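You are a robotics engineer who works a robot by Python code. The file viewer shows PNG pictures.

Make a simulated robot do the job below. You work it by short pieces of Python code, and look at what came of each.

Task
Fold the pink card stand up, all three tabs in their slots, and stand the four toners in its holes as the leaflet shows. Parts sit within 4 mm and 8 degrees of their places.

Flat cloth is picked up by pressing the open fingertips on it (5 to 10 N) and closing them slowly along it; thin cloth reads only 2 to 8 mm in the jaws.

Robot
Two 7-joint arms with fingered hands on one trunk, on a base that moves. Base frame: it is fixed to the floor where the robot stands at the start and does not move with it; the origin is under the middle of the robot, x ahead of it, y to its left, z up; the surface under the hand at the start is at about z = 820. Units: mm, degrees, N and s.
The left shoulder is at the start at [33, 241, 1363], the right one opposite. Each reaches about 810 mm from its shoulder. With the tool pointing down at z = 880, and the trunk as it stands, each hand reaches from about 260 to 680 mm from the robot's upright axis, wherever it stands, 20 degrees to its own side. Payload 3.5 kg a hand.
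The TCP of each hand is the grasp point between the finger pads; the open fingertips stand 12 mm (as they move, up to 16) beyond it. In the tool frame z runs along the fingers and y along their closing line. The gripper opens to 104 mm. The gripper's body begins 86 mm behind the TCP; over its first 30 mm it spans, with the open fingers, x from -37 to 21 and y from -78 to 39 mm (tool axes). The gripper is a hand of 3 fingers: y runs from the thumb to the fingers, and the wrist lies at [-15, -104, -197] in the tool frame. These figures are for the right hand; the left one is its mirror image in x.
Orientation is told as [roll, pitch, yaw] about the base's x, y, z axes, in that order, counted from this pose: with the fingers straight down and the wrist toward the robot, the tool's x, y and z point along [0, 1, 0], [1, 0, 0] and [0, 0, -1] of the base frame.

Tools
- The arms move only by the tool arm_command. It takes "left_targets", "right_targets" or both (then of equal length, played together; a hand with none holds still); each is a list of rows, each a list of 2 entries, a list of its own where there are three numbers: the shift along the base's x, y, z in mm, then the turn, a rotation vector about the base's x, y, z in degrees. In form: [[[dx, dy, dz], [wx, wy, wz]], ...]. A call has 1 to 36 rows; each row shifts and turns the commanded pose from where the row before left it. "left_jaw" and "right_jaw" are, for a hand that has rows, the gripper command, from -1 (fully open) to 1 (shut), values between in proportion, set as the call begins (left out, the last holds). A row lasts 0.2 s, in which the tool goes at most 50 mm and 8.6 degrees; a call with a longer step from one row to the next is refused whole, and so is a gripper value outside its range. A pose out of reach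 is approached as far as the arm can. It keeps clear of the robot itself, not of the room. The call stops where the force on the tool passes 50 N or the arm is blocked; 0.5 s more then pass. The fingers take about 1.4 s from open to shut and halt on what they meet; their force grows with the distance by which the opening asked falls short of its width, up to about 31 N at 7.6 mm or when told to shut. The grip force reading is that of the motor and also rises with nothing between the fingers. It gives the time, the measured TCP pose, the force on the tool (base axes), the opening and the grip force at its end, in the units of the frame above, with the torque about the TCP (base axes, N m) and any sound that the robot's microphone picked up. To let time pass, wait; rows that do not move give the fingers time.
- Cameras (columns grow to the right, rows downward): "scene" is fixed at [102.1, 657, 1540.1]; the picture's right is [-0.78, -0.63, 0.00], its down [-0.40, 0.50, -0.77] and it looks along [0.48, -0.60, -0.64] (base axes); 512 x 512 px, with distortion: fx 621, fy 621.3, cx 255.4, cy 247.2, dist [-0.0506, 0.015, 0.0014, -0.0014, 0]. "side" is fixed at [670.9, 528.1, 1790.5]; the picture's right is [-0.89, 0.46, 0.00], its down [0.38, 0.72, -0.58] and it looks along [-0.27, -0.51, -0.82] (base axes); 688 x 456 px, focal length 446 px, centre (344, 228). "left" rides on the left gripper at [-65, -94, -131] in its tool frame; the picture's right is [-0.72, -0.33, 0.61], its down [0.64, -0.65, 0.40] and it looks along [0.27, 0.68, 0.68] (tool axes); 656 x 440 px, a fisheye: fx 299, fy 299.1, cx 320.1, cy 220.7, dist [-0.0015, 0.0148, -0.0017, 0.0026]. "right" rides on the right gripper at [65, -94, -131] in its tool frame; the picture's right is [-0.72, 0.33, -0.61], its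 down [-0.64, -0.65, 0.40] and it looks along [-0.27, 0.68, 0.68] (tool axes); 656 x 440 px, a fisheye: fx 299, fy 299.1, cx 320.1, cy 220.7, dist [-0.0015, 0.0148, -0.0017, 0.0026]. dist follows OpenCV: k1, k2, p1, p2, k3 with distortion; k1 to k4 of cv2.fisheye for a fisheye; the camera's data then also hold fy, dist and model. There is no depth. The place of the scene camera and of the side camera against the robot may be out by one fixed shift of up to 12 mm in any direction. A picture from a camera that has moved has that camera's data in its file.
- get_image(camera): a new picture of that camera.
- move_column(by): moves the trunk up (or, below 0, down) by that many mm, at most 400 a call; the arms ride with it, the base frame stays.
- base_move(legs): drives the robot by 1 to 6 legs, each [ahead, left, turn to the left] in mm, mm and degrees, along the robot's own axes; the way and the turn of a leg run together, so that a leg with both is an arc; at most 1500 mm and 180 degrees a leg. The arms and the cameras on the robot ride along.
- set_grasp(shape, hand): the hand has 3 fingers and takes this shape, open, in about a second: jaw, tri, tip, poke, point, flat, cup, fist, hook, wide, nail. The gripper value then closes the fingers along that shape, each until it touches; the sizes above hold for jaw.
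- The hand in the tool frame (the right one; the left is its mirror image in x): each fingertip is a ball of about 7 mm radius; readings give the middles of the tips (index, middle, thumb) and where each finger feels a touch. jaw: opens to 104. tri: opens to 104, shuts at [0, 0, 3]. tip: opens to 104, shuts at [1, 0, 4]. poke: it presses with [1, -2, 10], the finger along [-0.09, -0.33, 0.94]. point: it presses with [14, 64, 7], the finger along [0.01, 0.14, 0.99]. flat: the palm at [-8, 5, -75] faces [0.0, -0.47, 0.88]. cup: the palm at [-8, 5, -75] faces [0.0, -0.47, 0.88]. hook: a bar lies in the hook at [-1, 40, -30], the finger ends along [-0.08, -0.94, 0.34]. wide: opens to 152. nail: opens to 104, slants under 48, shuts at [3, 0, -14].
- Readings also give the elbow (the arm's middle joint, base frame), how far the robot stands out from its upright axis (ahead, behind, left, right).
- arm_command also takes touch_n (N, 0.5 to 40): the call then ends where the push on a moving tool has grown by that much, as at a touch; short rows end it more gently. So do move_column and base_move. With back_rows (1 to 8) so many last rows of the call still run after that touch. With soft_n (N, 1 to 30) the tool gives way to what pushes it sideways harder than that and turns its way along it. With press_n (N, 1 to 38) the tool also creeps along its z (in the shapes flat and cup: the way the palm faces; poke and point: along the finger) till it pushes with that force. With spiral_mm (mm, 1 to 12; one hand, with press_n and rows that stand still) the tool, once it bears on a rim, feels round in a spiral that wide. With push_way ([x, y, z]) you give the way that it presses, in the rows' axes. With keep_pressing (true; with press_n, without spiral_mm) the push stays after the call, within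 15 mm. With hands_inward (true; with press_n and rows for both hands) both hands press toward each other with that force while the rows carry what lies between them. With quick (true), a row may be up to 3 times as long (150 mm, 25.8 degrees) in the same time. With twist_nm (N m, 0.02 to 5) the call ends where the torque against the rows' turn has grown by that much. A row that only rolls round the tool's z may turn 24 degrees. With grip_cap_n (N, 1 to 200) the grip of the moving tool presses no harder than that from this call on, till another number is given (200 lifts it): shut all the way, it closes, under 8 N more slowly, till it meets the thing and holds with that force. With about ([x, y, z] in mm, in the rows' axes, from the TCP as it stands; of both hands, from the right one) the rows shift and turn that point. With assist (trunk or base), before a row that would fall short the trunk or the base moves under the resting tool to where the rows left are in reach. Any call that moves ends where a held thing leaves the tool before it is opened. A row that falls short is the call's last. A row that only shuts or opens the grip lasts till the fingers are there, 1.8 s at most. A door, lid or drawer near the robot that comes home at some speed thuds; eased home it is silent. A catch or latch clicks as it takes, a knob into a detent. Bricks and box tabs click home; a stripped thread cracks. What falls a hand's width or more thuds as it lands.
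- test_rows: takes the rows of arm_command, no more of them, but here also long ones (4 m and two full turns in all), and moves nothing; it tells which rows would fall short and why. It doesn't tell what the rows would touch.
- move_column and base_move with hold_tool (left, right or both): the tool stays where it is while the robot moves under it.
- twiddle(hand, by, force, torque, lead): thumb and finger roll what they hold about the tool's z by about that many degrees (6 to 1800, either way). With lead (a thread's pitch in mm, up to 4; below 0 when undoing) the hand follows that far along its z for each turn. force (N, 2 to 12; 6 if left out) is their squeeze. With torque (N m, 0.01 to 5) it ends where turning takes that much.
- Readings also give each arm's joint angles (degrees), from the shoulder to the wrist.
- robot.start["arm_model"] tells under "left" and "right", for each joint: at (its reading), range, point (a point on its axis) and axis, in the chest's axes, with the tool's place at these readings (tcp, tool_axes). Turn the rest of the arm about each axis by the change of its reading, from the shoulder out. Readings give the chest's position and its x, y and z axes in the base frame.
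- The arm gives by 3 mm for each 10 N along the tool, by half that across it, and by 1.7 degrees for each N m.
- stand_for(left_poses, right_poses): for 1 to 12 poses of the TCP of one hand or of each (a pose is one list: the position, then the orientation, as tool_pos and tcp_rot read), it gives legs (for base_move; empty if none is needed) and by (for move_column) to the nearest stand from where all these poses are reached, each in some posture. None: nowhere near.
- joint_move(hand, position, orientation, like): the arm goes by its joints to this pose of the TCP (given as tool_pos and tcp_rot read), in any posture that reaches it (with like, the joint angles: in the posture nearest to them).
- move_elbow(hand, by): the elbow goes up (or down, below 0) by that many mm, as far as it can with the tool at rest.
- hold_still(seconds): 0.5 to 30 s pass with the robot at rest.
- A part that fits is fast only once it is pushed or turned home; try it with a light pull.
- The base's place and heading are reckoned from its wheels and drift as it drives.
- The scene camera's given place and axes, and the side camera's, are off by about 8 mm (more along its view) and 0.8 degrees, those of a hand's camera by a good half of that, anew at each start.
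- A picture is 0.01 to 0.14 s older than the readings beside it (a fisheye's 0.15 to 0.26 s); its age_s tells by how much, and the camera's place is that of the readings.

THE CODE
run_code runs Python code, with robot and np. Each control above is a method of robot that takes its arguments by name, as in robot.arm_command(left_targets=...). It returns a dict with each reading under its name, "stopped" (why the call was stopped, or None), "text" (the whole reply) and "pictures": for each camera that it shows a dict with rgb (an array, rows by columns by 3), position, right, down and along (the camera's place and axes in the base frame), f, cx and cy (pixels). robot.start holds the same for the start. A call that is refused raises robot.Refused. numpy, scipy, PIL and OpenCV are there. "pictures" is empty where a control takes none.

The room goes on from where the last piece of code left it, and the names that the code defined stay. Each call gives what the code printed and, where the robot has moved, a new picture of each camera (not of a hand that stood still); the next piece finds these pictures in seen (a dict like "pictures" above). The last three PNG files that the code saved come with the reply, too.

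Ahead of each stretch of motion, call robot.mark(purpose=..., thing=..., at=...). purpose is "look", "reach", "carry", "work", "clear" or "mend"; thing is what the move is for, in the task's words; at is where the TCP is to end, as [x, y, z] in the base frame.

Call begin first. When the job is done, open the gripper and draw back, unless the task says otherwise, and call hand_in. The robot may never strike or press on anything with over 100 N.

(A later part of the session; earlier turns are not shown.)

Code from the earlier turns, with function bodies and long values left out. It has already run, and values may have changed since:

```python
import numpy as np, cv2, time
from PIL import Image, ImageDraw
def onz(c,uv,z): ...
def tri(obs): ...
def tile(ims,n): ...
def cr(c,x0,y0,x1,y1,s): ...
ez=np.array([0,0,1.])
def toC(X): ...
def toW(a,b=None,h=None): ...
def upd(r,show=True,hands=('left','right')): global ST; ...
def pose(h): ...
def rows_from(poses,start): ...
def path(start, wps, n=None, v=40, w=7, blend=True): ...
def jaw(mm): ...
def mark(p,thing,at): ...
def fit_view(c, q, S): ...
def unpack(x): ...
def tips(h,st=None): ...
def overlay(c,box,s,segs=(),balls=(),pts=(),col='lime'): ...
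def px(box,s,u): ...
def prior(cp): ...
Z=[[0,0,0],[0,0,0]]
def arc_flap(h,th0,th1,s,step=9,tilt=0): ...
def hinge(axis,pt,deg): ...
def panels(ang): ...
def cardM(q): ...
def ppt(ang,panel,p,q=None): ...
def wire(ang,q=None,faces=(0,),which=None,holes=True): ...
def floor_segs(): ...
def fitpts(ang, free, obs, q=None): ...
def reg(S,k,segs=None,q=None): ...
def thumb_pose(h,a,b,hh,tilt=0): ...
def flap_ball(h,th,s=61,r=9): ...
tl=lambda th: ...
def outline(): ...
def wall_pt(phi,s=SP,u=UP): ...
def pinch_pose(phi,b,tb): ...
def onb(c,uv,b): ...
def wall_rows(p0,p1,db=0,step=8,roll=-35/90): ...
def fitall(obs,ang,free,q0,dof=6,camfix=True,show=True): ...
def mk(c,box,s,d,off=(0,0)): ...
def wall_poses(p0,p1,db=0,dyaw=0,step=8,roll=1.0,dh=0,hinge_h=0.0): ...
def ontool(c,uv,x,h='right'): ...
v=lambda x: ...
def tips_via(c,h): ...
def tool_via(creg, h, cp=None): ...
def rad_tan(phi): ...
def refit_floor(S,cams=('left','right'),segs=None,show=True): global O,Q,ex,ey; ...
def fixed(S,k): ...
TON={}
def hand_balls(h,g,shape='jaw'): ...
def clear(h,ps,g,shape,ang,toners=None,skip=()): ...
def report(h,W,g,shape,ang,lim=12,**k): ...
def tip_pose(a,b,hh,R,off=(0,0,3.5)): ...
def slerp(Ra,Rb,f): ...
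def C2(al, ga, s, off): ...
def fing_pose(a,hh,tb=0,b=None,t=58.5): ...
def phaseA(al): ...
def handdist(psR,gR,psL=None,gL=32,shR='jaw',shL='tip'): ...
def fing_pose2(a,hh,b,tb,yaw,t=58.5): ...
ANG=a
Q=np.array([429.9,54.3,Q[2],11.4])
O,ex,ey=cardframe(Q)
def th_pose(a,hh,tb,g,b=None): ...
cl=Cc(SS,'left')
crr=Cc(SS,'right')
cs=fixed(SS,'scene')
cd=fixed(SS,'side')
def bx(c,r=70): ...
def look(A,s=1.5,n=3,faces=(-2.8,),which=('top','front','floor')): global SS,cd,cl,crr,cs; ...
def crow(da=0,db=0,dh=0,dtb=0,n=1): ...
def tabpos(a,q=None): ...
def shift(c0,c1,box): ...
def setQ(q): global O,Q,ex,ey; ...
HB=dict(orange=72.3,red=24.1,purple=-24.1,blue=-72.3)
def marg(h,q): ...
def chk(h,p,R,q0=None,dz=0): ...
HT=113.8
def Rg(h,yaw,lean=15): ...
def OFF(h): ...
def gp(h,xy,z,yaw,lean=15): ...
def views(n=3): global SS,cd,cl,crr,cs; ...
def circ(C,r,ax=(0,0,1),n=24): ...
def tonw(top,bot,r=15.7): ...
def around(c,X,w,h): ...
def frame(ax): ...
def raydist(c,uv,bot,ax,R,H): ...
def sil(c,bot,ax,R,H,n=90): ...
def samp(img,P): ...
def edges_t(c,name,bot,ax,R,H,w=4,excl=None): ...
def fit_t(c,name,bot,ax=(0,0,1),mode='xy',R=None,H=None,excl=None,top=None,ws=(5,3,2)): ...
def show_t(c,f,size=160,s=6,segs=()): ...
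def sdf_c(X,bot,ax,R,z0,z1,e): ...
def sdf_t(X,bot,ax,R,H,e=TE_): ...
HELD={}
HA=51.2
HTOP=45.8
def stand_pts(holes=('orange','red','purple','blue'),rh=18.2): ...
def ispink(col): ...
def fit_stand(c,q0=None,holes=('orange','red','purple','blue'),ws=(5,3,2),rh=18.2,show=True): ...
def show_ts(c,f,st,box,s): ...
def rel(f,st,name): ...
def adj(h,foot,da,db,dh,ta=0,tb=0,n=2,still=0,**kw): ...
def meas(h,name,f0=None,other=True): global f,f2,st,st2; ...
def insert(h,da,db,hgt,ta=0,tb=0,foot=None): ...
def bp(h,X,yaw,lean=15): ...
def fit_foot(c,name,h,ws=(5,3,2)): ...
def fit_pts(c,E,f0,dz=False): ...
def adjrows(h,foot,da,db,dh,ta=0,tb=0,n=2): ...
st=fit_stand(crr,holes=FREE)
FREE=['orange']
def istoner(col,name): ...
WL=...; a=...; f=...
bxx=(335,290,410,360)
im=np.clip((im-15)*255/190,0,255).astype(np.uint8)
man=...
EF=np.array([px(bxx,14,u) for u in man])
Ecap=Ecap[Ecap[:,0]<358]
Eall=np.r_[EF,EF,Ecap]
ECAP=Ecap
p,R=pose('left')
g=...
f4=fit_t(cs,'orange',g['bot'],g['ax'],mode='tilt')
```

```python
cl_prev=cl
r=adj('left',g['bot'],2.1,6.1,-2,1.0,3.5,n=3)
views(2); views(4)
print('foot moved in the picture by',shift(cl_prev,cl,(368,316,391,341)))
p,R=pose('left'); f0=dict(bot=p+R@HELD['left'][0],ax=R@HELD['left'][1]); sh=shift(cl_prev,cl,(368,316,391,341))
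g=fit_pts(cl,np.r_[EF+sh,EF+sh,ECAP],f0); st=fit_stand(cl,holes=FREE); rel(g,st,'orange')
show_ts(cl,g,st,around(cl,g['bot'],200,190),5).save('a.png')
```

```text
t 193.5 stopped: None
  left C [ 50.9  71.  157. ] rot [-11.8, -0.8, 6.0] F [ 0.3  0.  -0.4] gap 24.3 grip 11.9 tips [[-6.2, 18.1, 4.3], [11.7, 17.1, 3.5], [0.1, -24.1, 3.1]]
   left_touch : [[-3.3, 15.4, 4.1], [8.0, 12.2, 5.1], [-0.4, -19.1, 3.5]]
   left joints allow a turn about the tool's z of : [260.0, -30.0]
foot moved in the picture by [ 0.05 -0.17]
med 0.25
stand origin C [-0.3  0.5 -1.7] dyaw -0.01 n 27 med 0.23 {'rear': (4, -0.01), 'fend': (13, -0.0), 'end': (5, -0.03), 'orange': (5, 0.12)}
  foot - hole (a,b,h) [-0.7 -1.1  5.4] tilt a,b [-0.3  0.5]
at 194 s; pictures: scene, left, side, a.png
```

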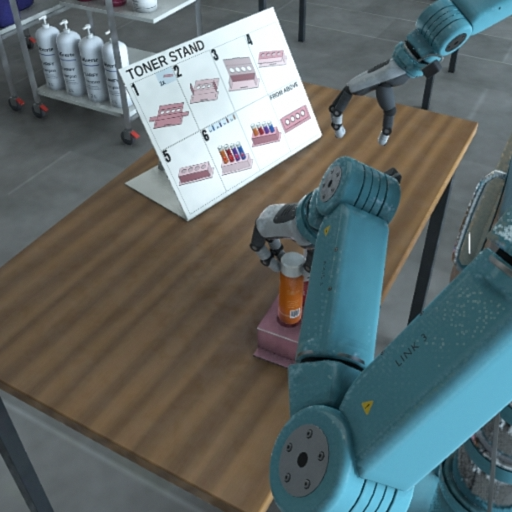

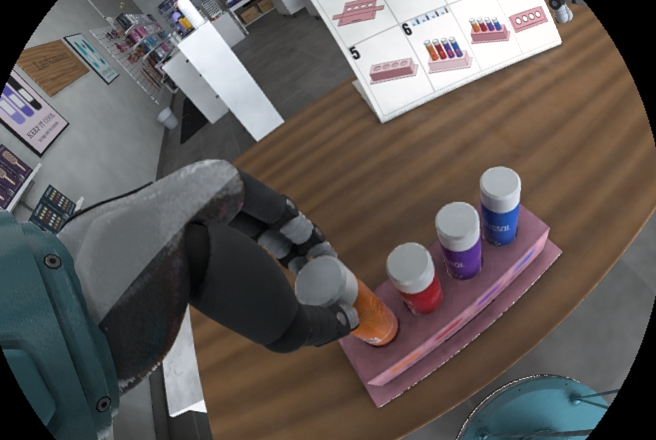

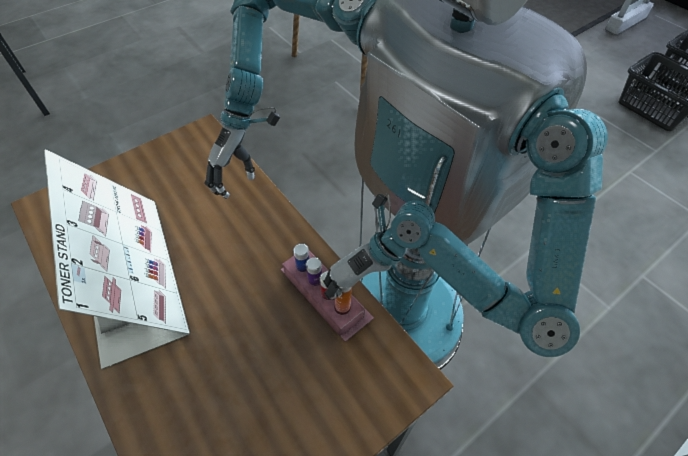

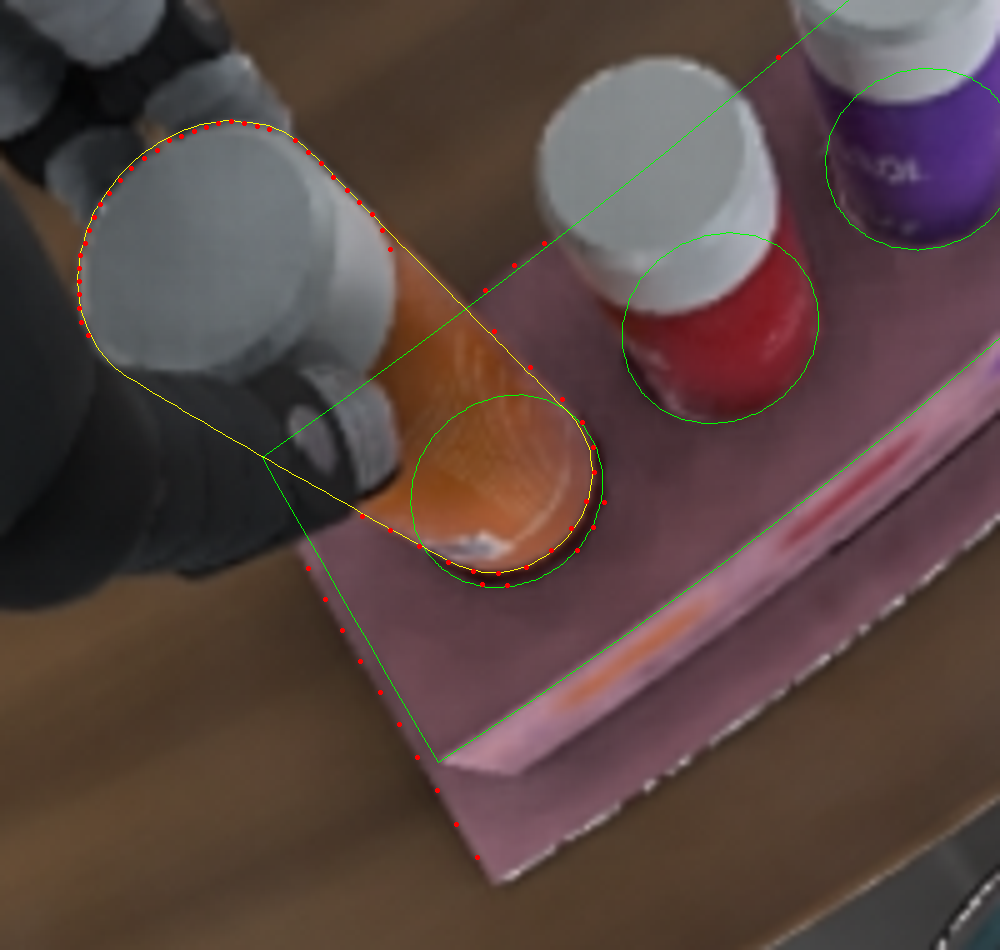

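```python
r=insert('left',0.7,0.9,5.0); views(3); cr(cl,260,100,600,440,3).save('a.png')
```

```text
t 197.4 stopped: stopped in row 17 (left hand): the force on the tool changed by as much as was asked; the commanded pose now lies on the row's line, as far along as the tool got
  left C [ 50.3  72.8 105.7] rot [-11.6, -0.8, 6.0] F [-0.4 -0.8  0.1] gap 25.3 grip 12.6 tips [[-6.8, 18.3, 4.1], [10.9, 17.1, 3.0], [-0.5, -24.4, 2.5]]
   left_touch : [[-4.2, 14.3, 4.4], [7.9, 13.6, 5.3], [-0.1, -18.6, 2.6]]
   left joints allow a turn about the tool's z of : [250.0, -50.0]
   stopped in row 17 (left hand) : the force on the tool changed by as much as was asked; the commanded pose now lies on the row's line, as far along as the tool got
went down 51.3 of 50.8
at 197 s; pictures: scene, left, side, a.png
```

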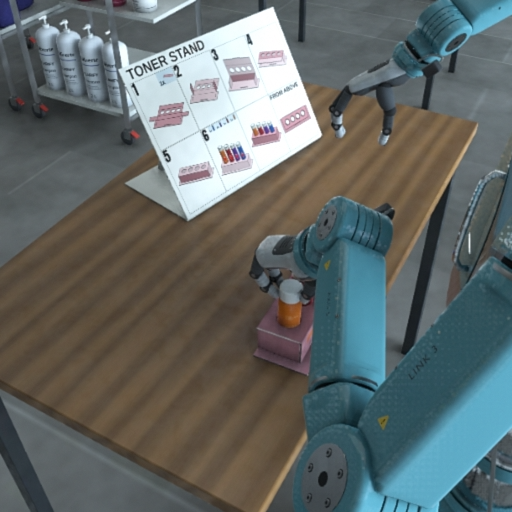

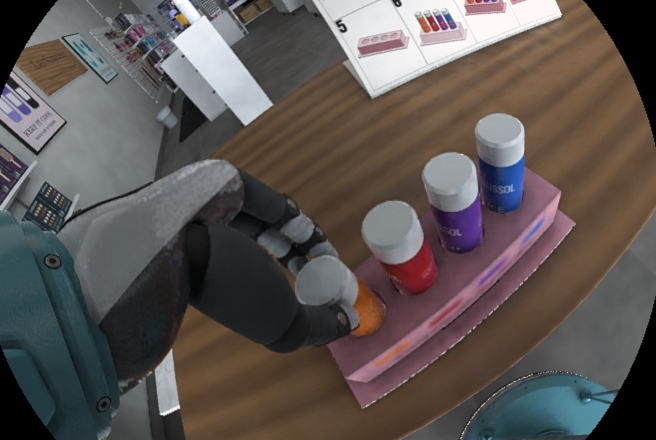

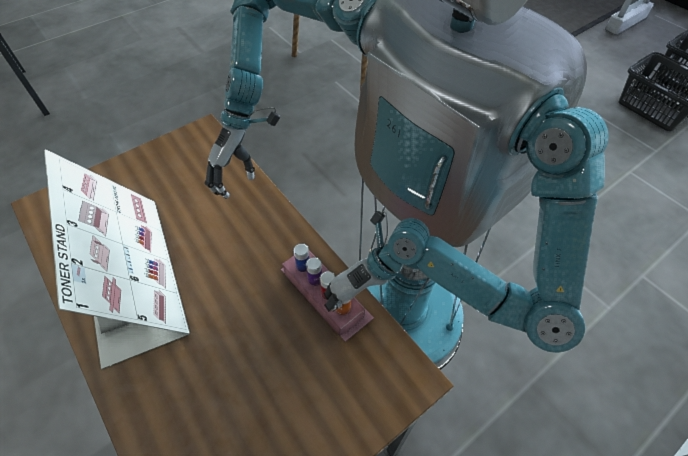

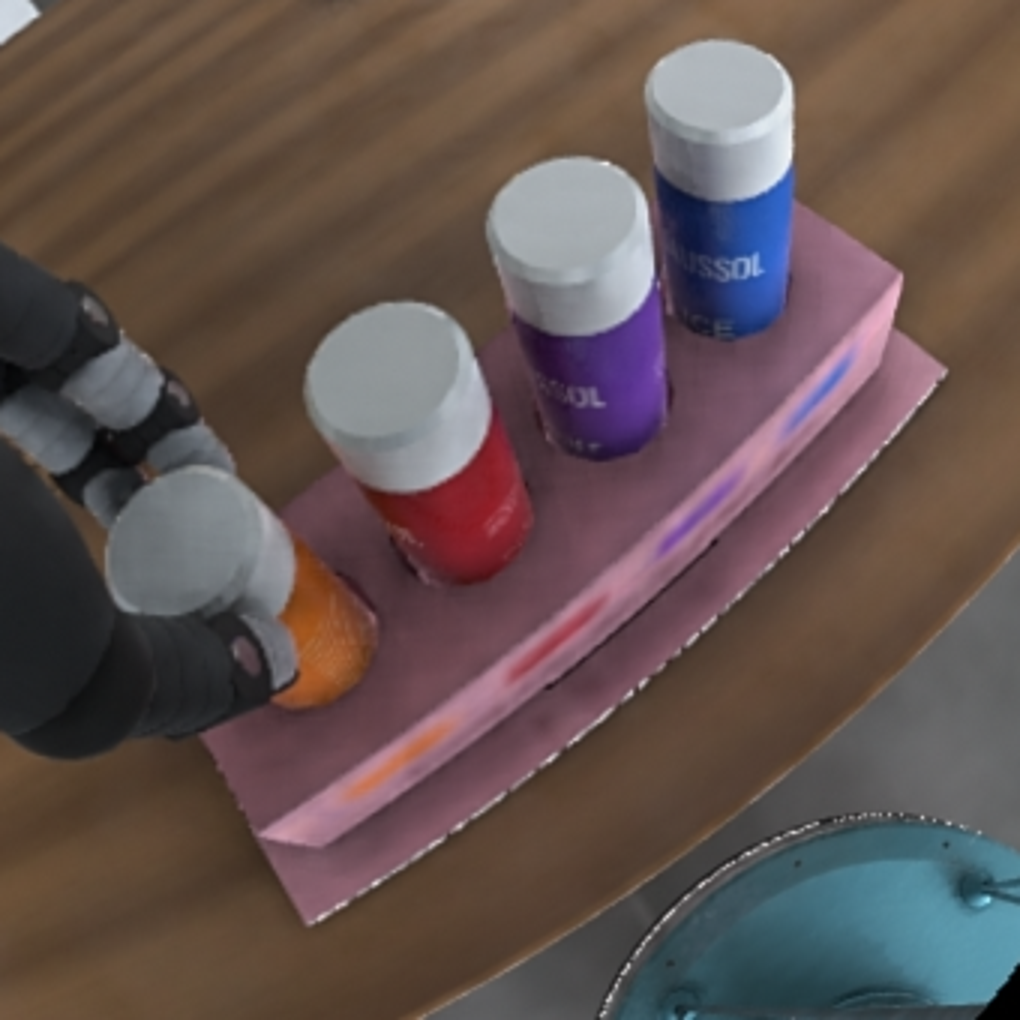

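```python
TON['orange']=toW(HA,HB['orange'],HT)
pL,RL=pose('left')
WL=[(pL+ez*38,RL),(pL+ez*54+ey*45,RL),(toW(70,290,165),Rg('left',5,14))]
PL=[pose('left')]*3+path(pose('left'),WL,10,36,6); a=dict(left_targets=rows_from(PL,pose('left')))
cle=[round(min(clear('left',x,62,'jaw',ANG,TON).values())) for x in PL]; print(cle)
t1=robot.test_rows(**a)['text']; print(t1[:60])
if t1.startswith('every') and min(cle)>8:
    mark('clear','orange toner and the finished stand',WL[-1][0])
    r=upd(robot.arm_command(**a,left_jaw=jaw(64)),hands=('left',))
    views(2); views(5)
    segs=sum([circ(toW(HA,b,HT),14.4)+circ(toW(HA,b,HTOP),18.2) for b in HB.values()],[])+wire(ANG,faces=(-2.8,),which=['top','front'],holes=False)
    bl=around(cl,toW(45,20,50),200,240); br=around(crr,toW(45,-40,50),200,240)
    tile([cr(cl,*bl,4.5),cr(crr,*br,4.5)],2).save('a.png')
    tile([overlay(cs,around(cs,toW(45,0,50),180,180),5,segs),overlay(cd,around(cd,toW(45,0,50),130,130),7,segs)],2).save('b.png')
```

```text
[15, 15, 15, 16, 27, 38, 55, 78, 105, 133, 153, 154, 154]
every row is in reach
left fingertips at the last pose, as n
t 202.3 stopped: None
  left C [ 71.3 287.2 166.2] rot [-14.0, -0.3, 4.9] F [-0.2  0.1 -0.3] gap 65.2 grip 0.1 tips [[-6.2, 38.7, 3.9], [10.7, 37.8, 4.0], [0.1, -39.6, 2.3]]
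   left joints allow a turn about the tool's z of : [10.0, -120.0]
at 202 s; pictures: scene, left, side, a.png, b.png
```

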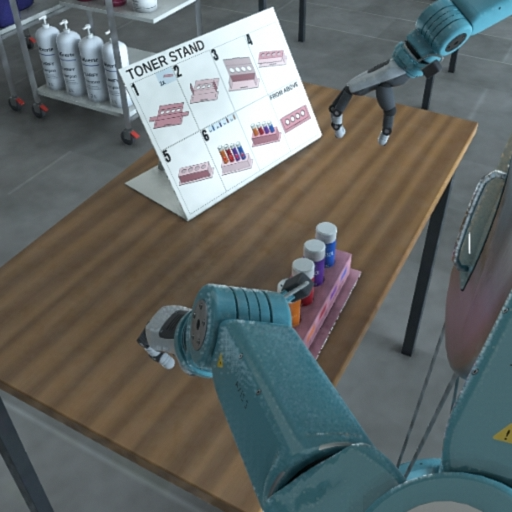

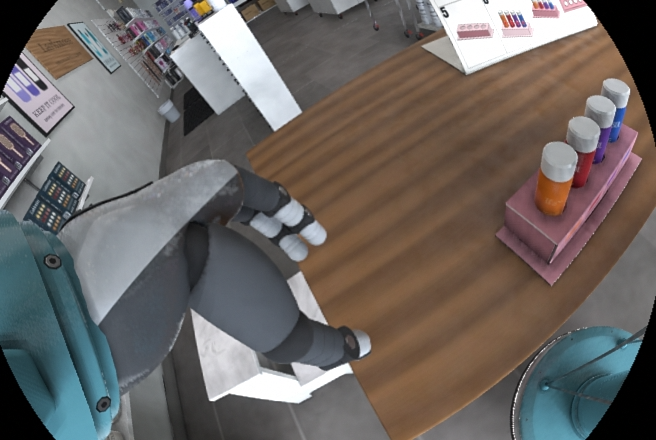

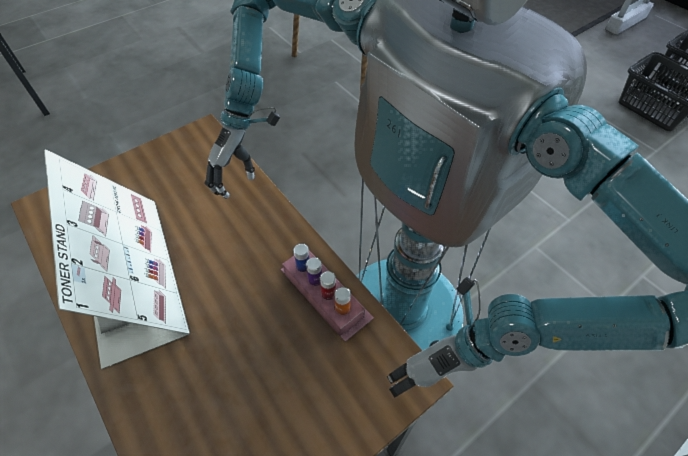

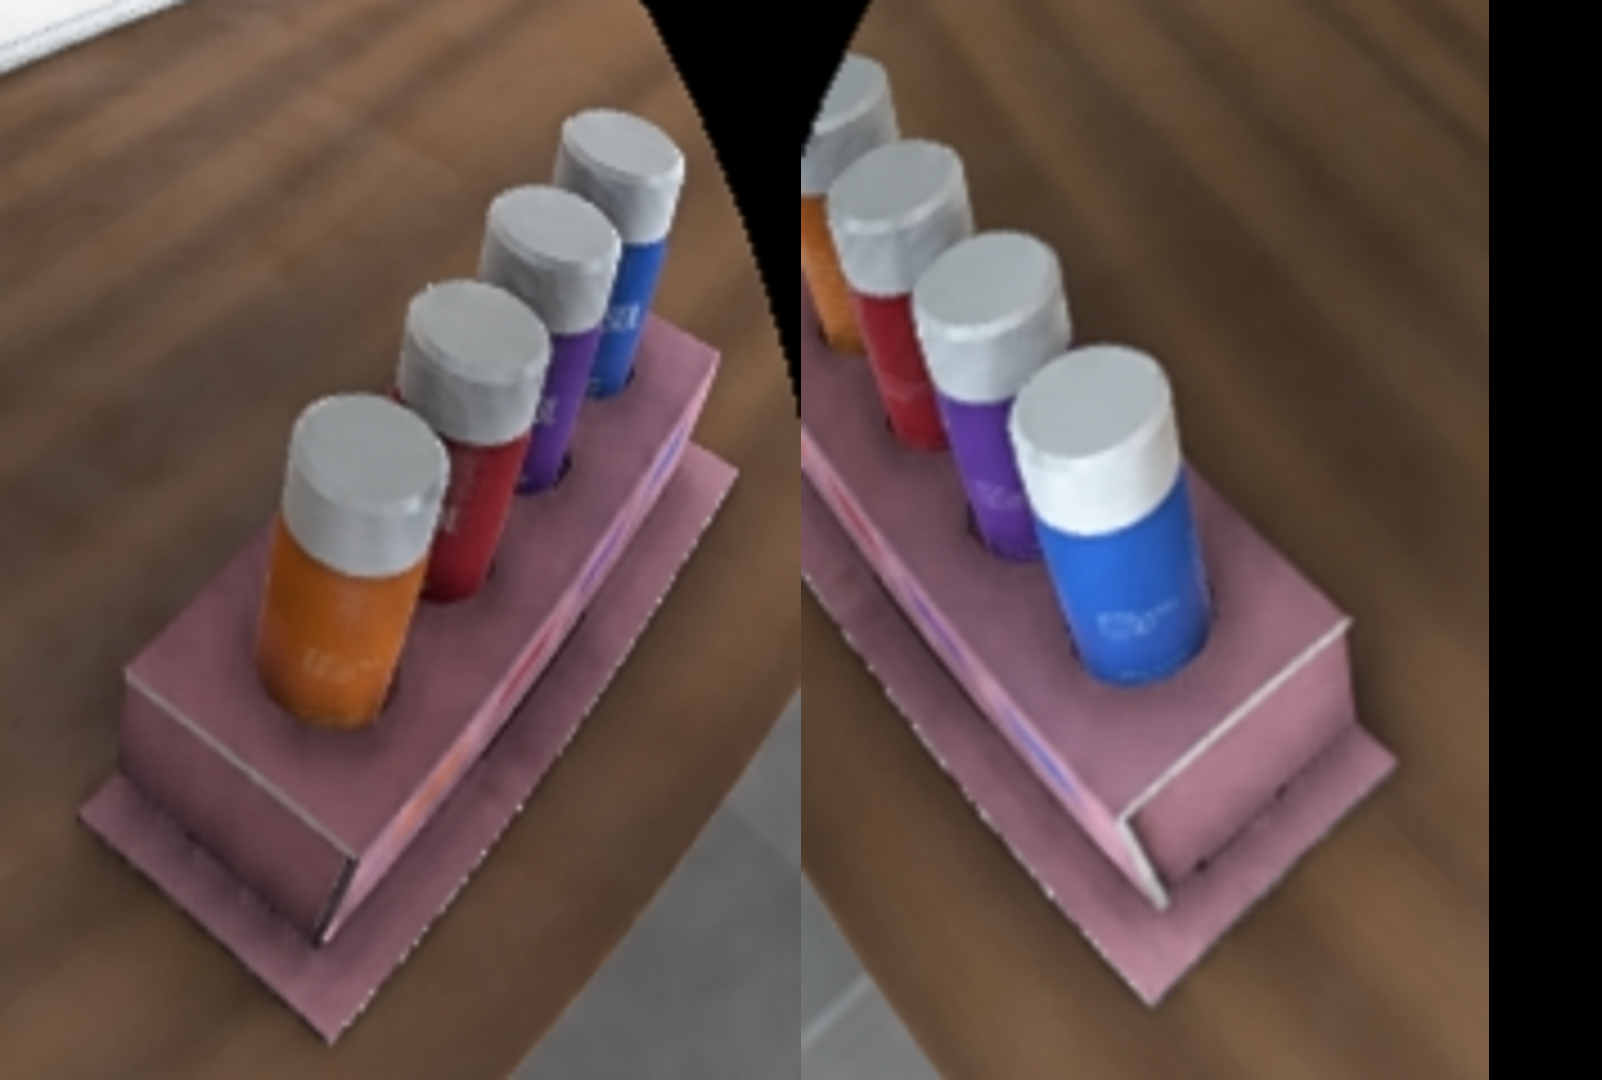

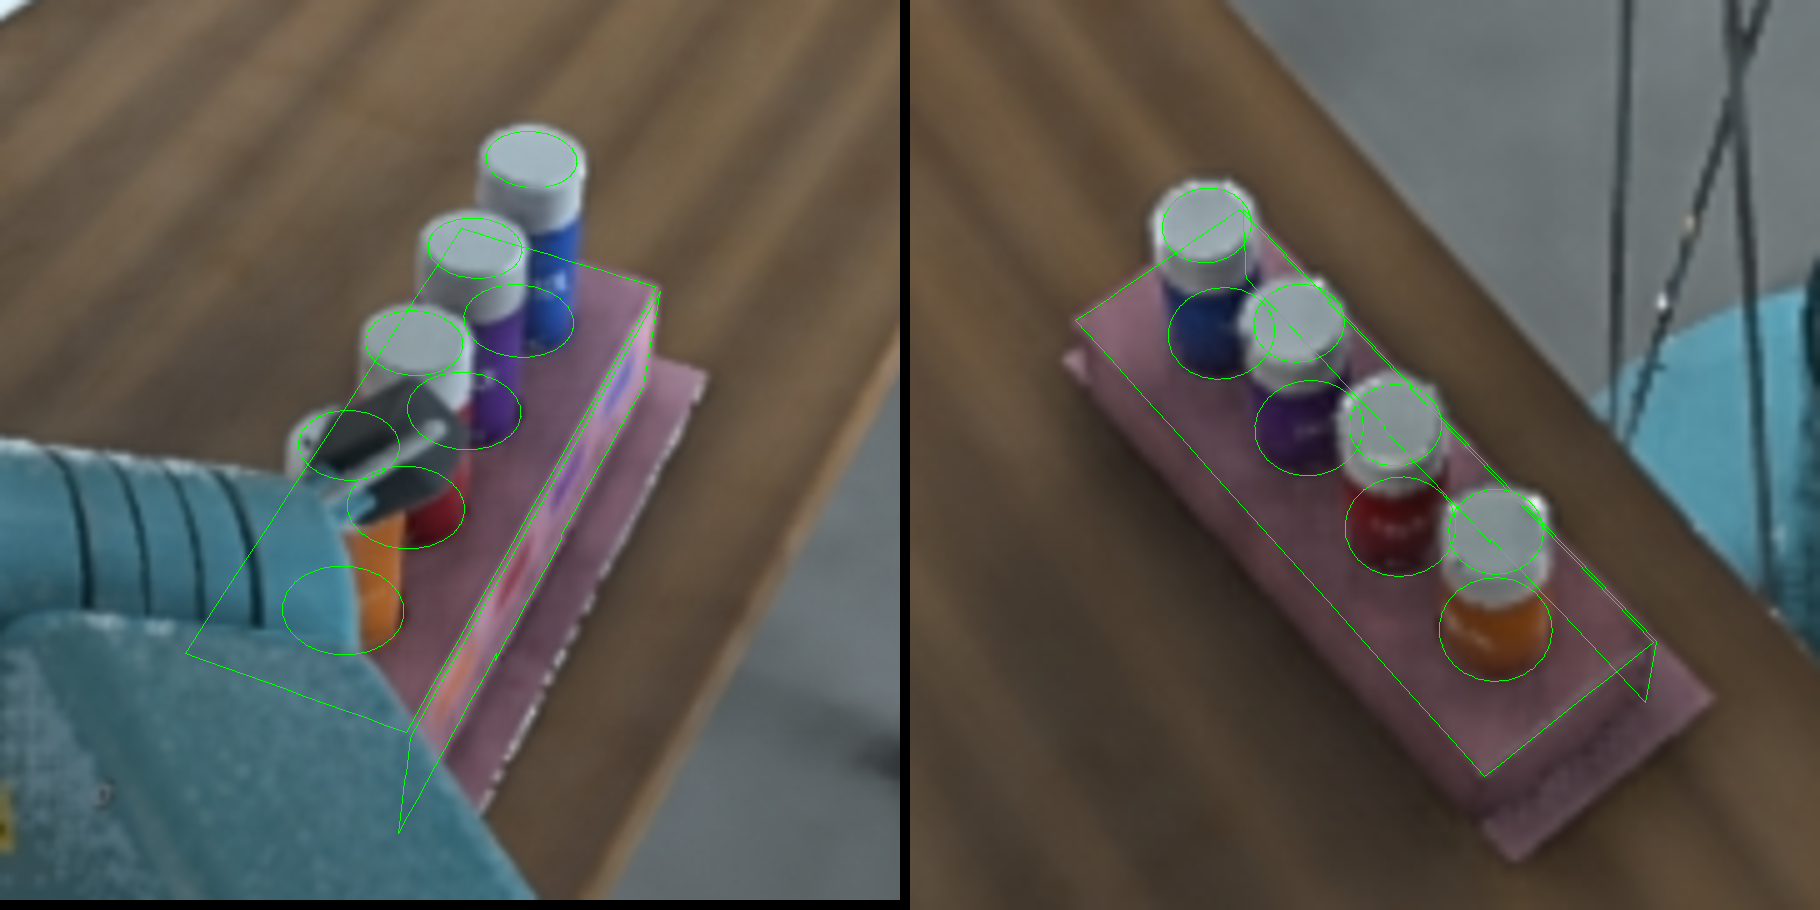

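```python
capL=dict(orange=(365,450),red=(475,330),purple=(553,228),blue=(622,148)); capR=dict(blue=(1095,402),purple=(988,280),red=(897,185))
bl0=(max(bl[0],0),max(bl[1],0)); br0=(max(br[0],0),max(br[1],0))
for k in HB:
    ob=[(cl,px(bl0,4.5,capL[k]))]
    if k in capR: X,e=tri(ob+[(crr,px(br0,4.5,np.array(capR[k])-(801,0)))])
    else: X=onz(cl,ob[0][1][None],O[2]+HT)[0]
    print(k,'cap off its place (a,b,h)',np.round(toC(X)-[HA,HB[k],HT],1))
oL=mk(cl,bl0,4.5,dict(fl=(330,1042),bl=(80,817),fr=(738,470),c2lo=(126,672),c3lo=(353,855),farlo=(326,944),c3ro=(719,353)))
oR=mk(crr,br0,4.5,dict(fr=(1152,1005),br=(1397,763),c2ro=(1348,618),c3ro=(1120,818),farro=(1161,910)),off=(801,0))
for o in(oL,oR): fitall(o,ANG,['top','front'],Q,dof=6)
fitall(oL+oR,ANG,['back','top','front'],Q,dof=6)
tile([cr(cs,200,90,330,190,7),cr(cl_prev,390,0,570,90,5)],2).save('a.png')
```

```text
orange cap off its place (a,b,h) [ 2.3  0.4 -0. ]
red cap off its place (a,b,h) [ 1.2 -0.9  0. ]
purple cap off its place (a,b,h) [ 2.3 -0.3  0.7]
blue cap off its place (a,b,h) [ 1.6 -0.1  0.3]
origin C [ 0.3 -3.1 -1.7] dyaw -0.1 tilt [-0.1  1.6] {'back': 90.3, 'top': 89.0, 'front': 91.8, 'L': 90, 'R': 90} rms 0.66
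origin C [-3.4 -2.7  7.7] dyaw 1.3 tilt [0.7 2. ] {'back': 90.3, 'top': 89.9, 'front': 93.2, 'L': 90, 'R': 90} rms 0.13
origin C [-0.6 -0.5  1.3] dyaw 0.3 tilt [ 0.1 -0. ] {'back': 88.4, 'top': 91.2, 'front': 91.3, 'L': 90, 'R': 90} rms 0.63
at 202 s; pictures: a.png
```

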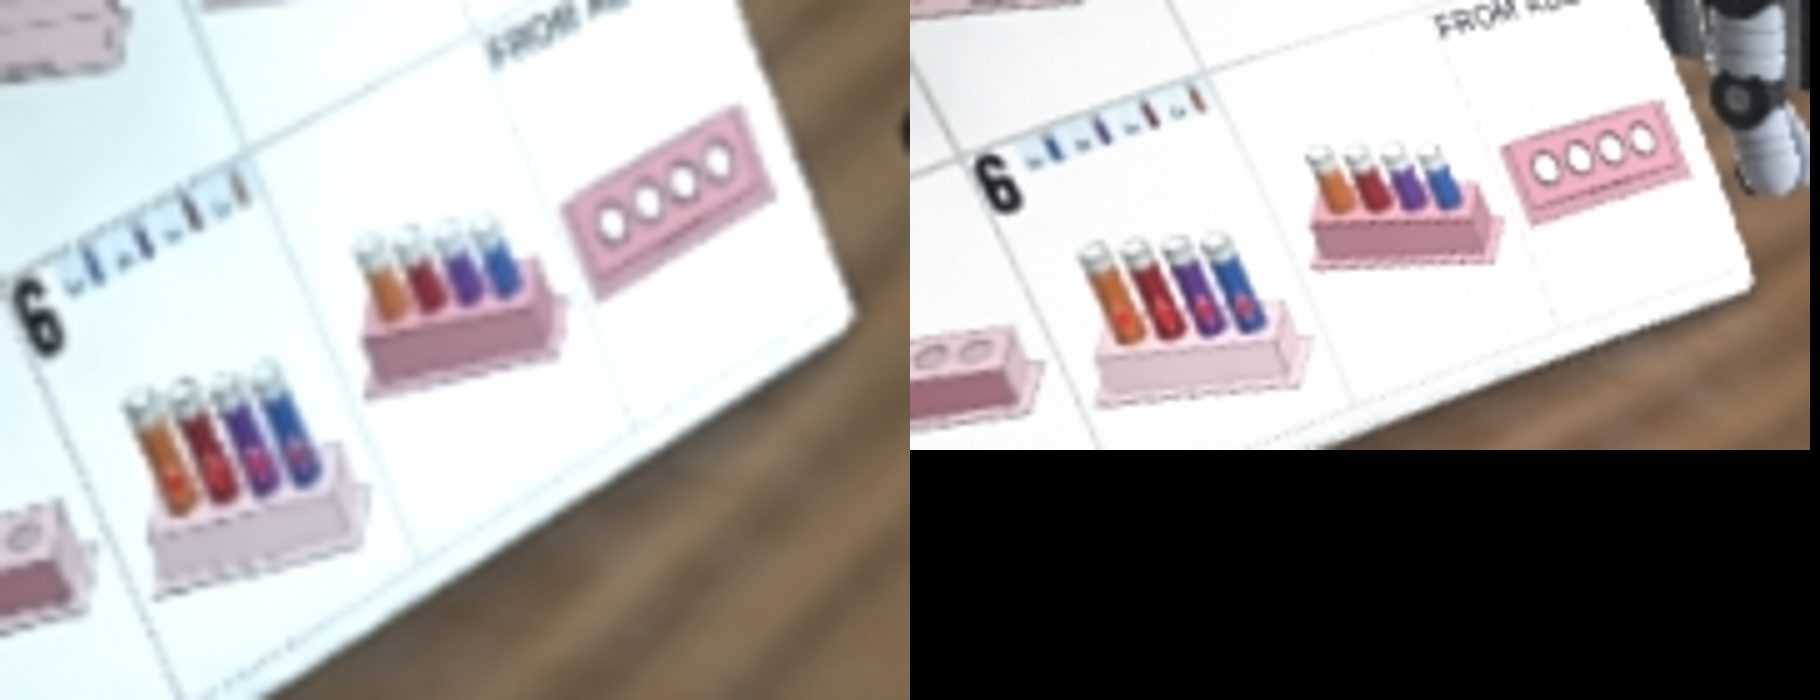

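Request:
hand_in()

```text
Handed in.
```

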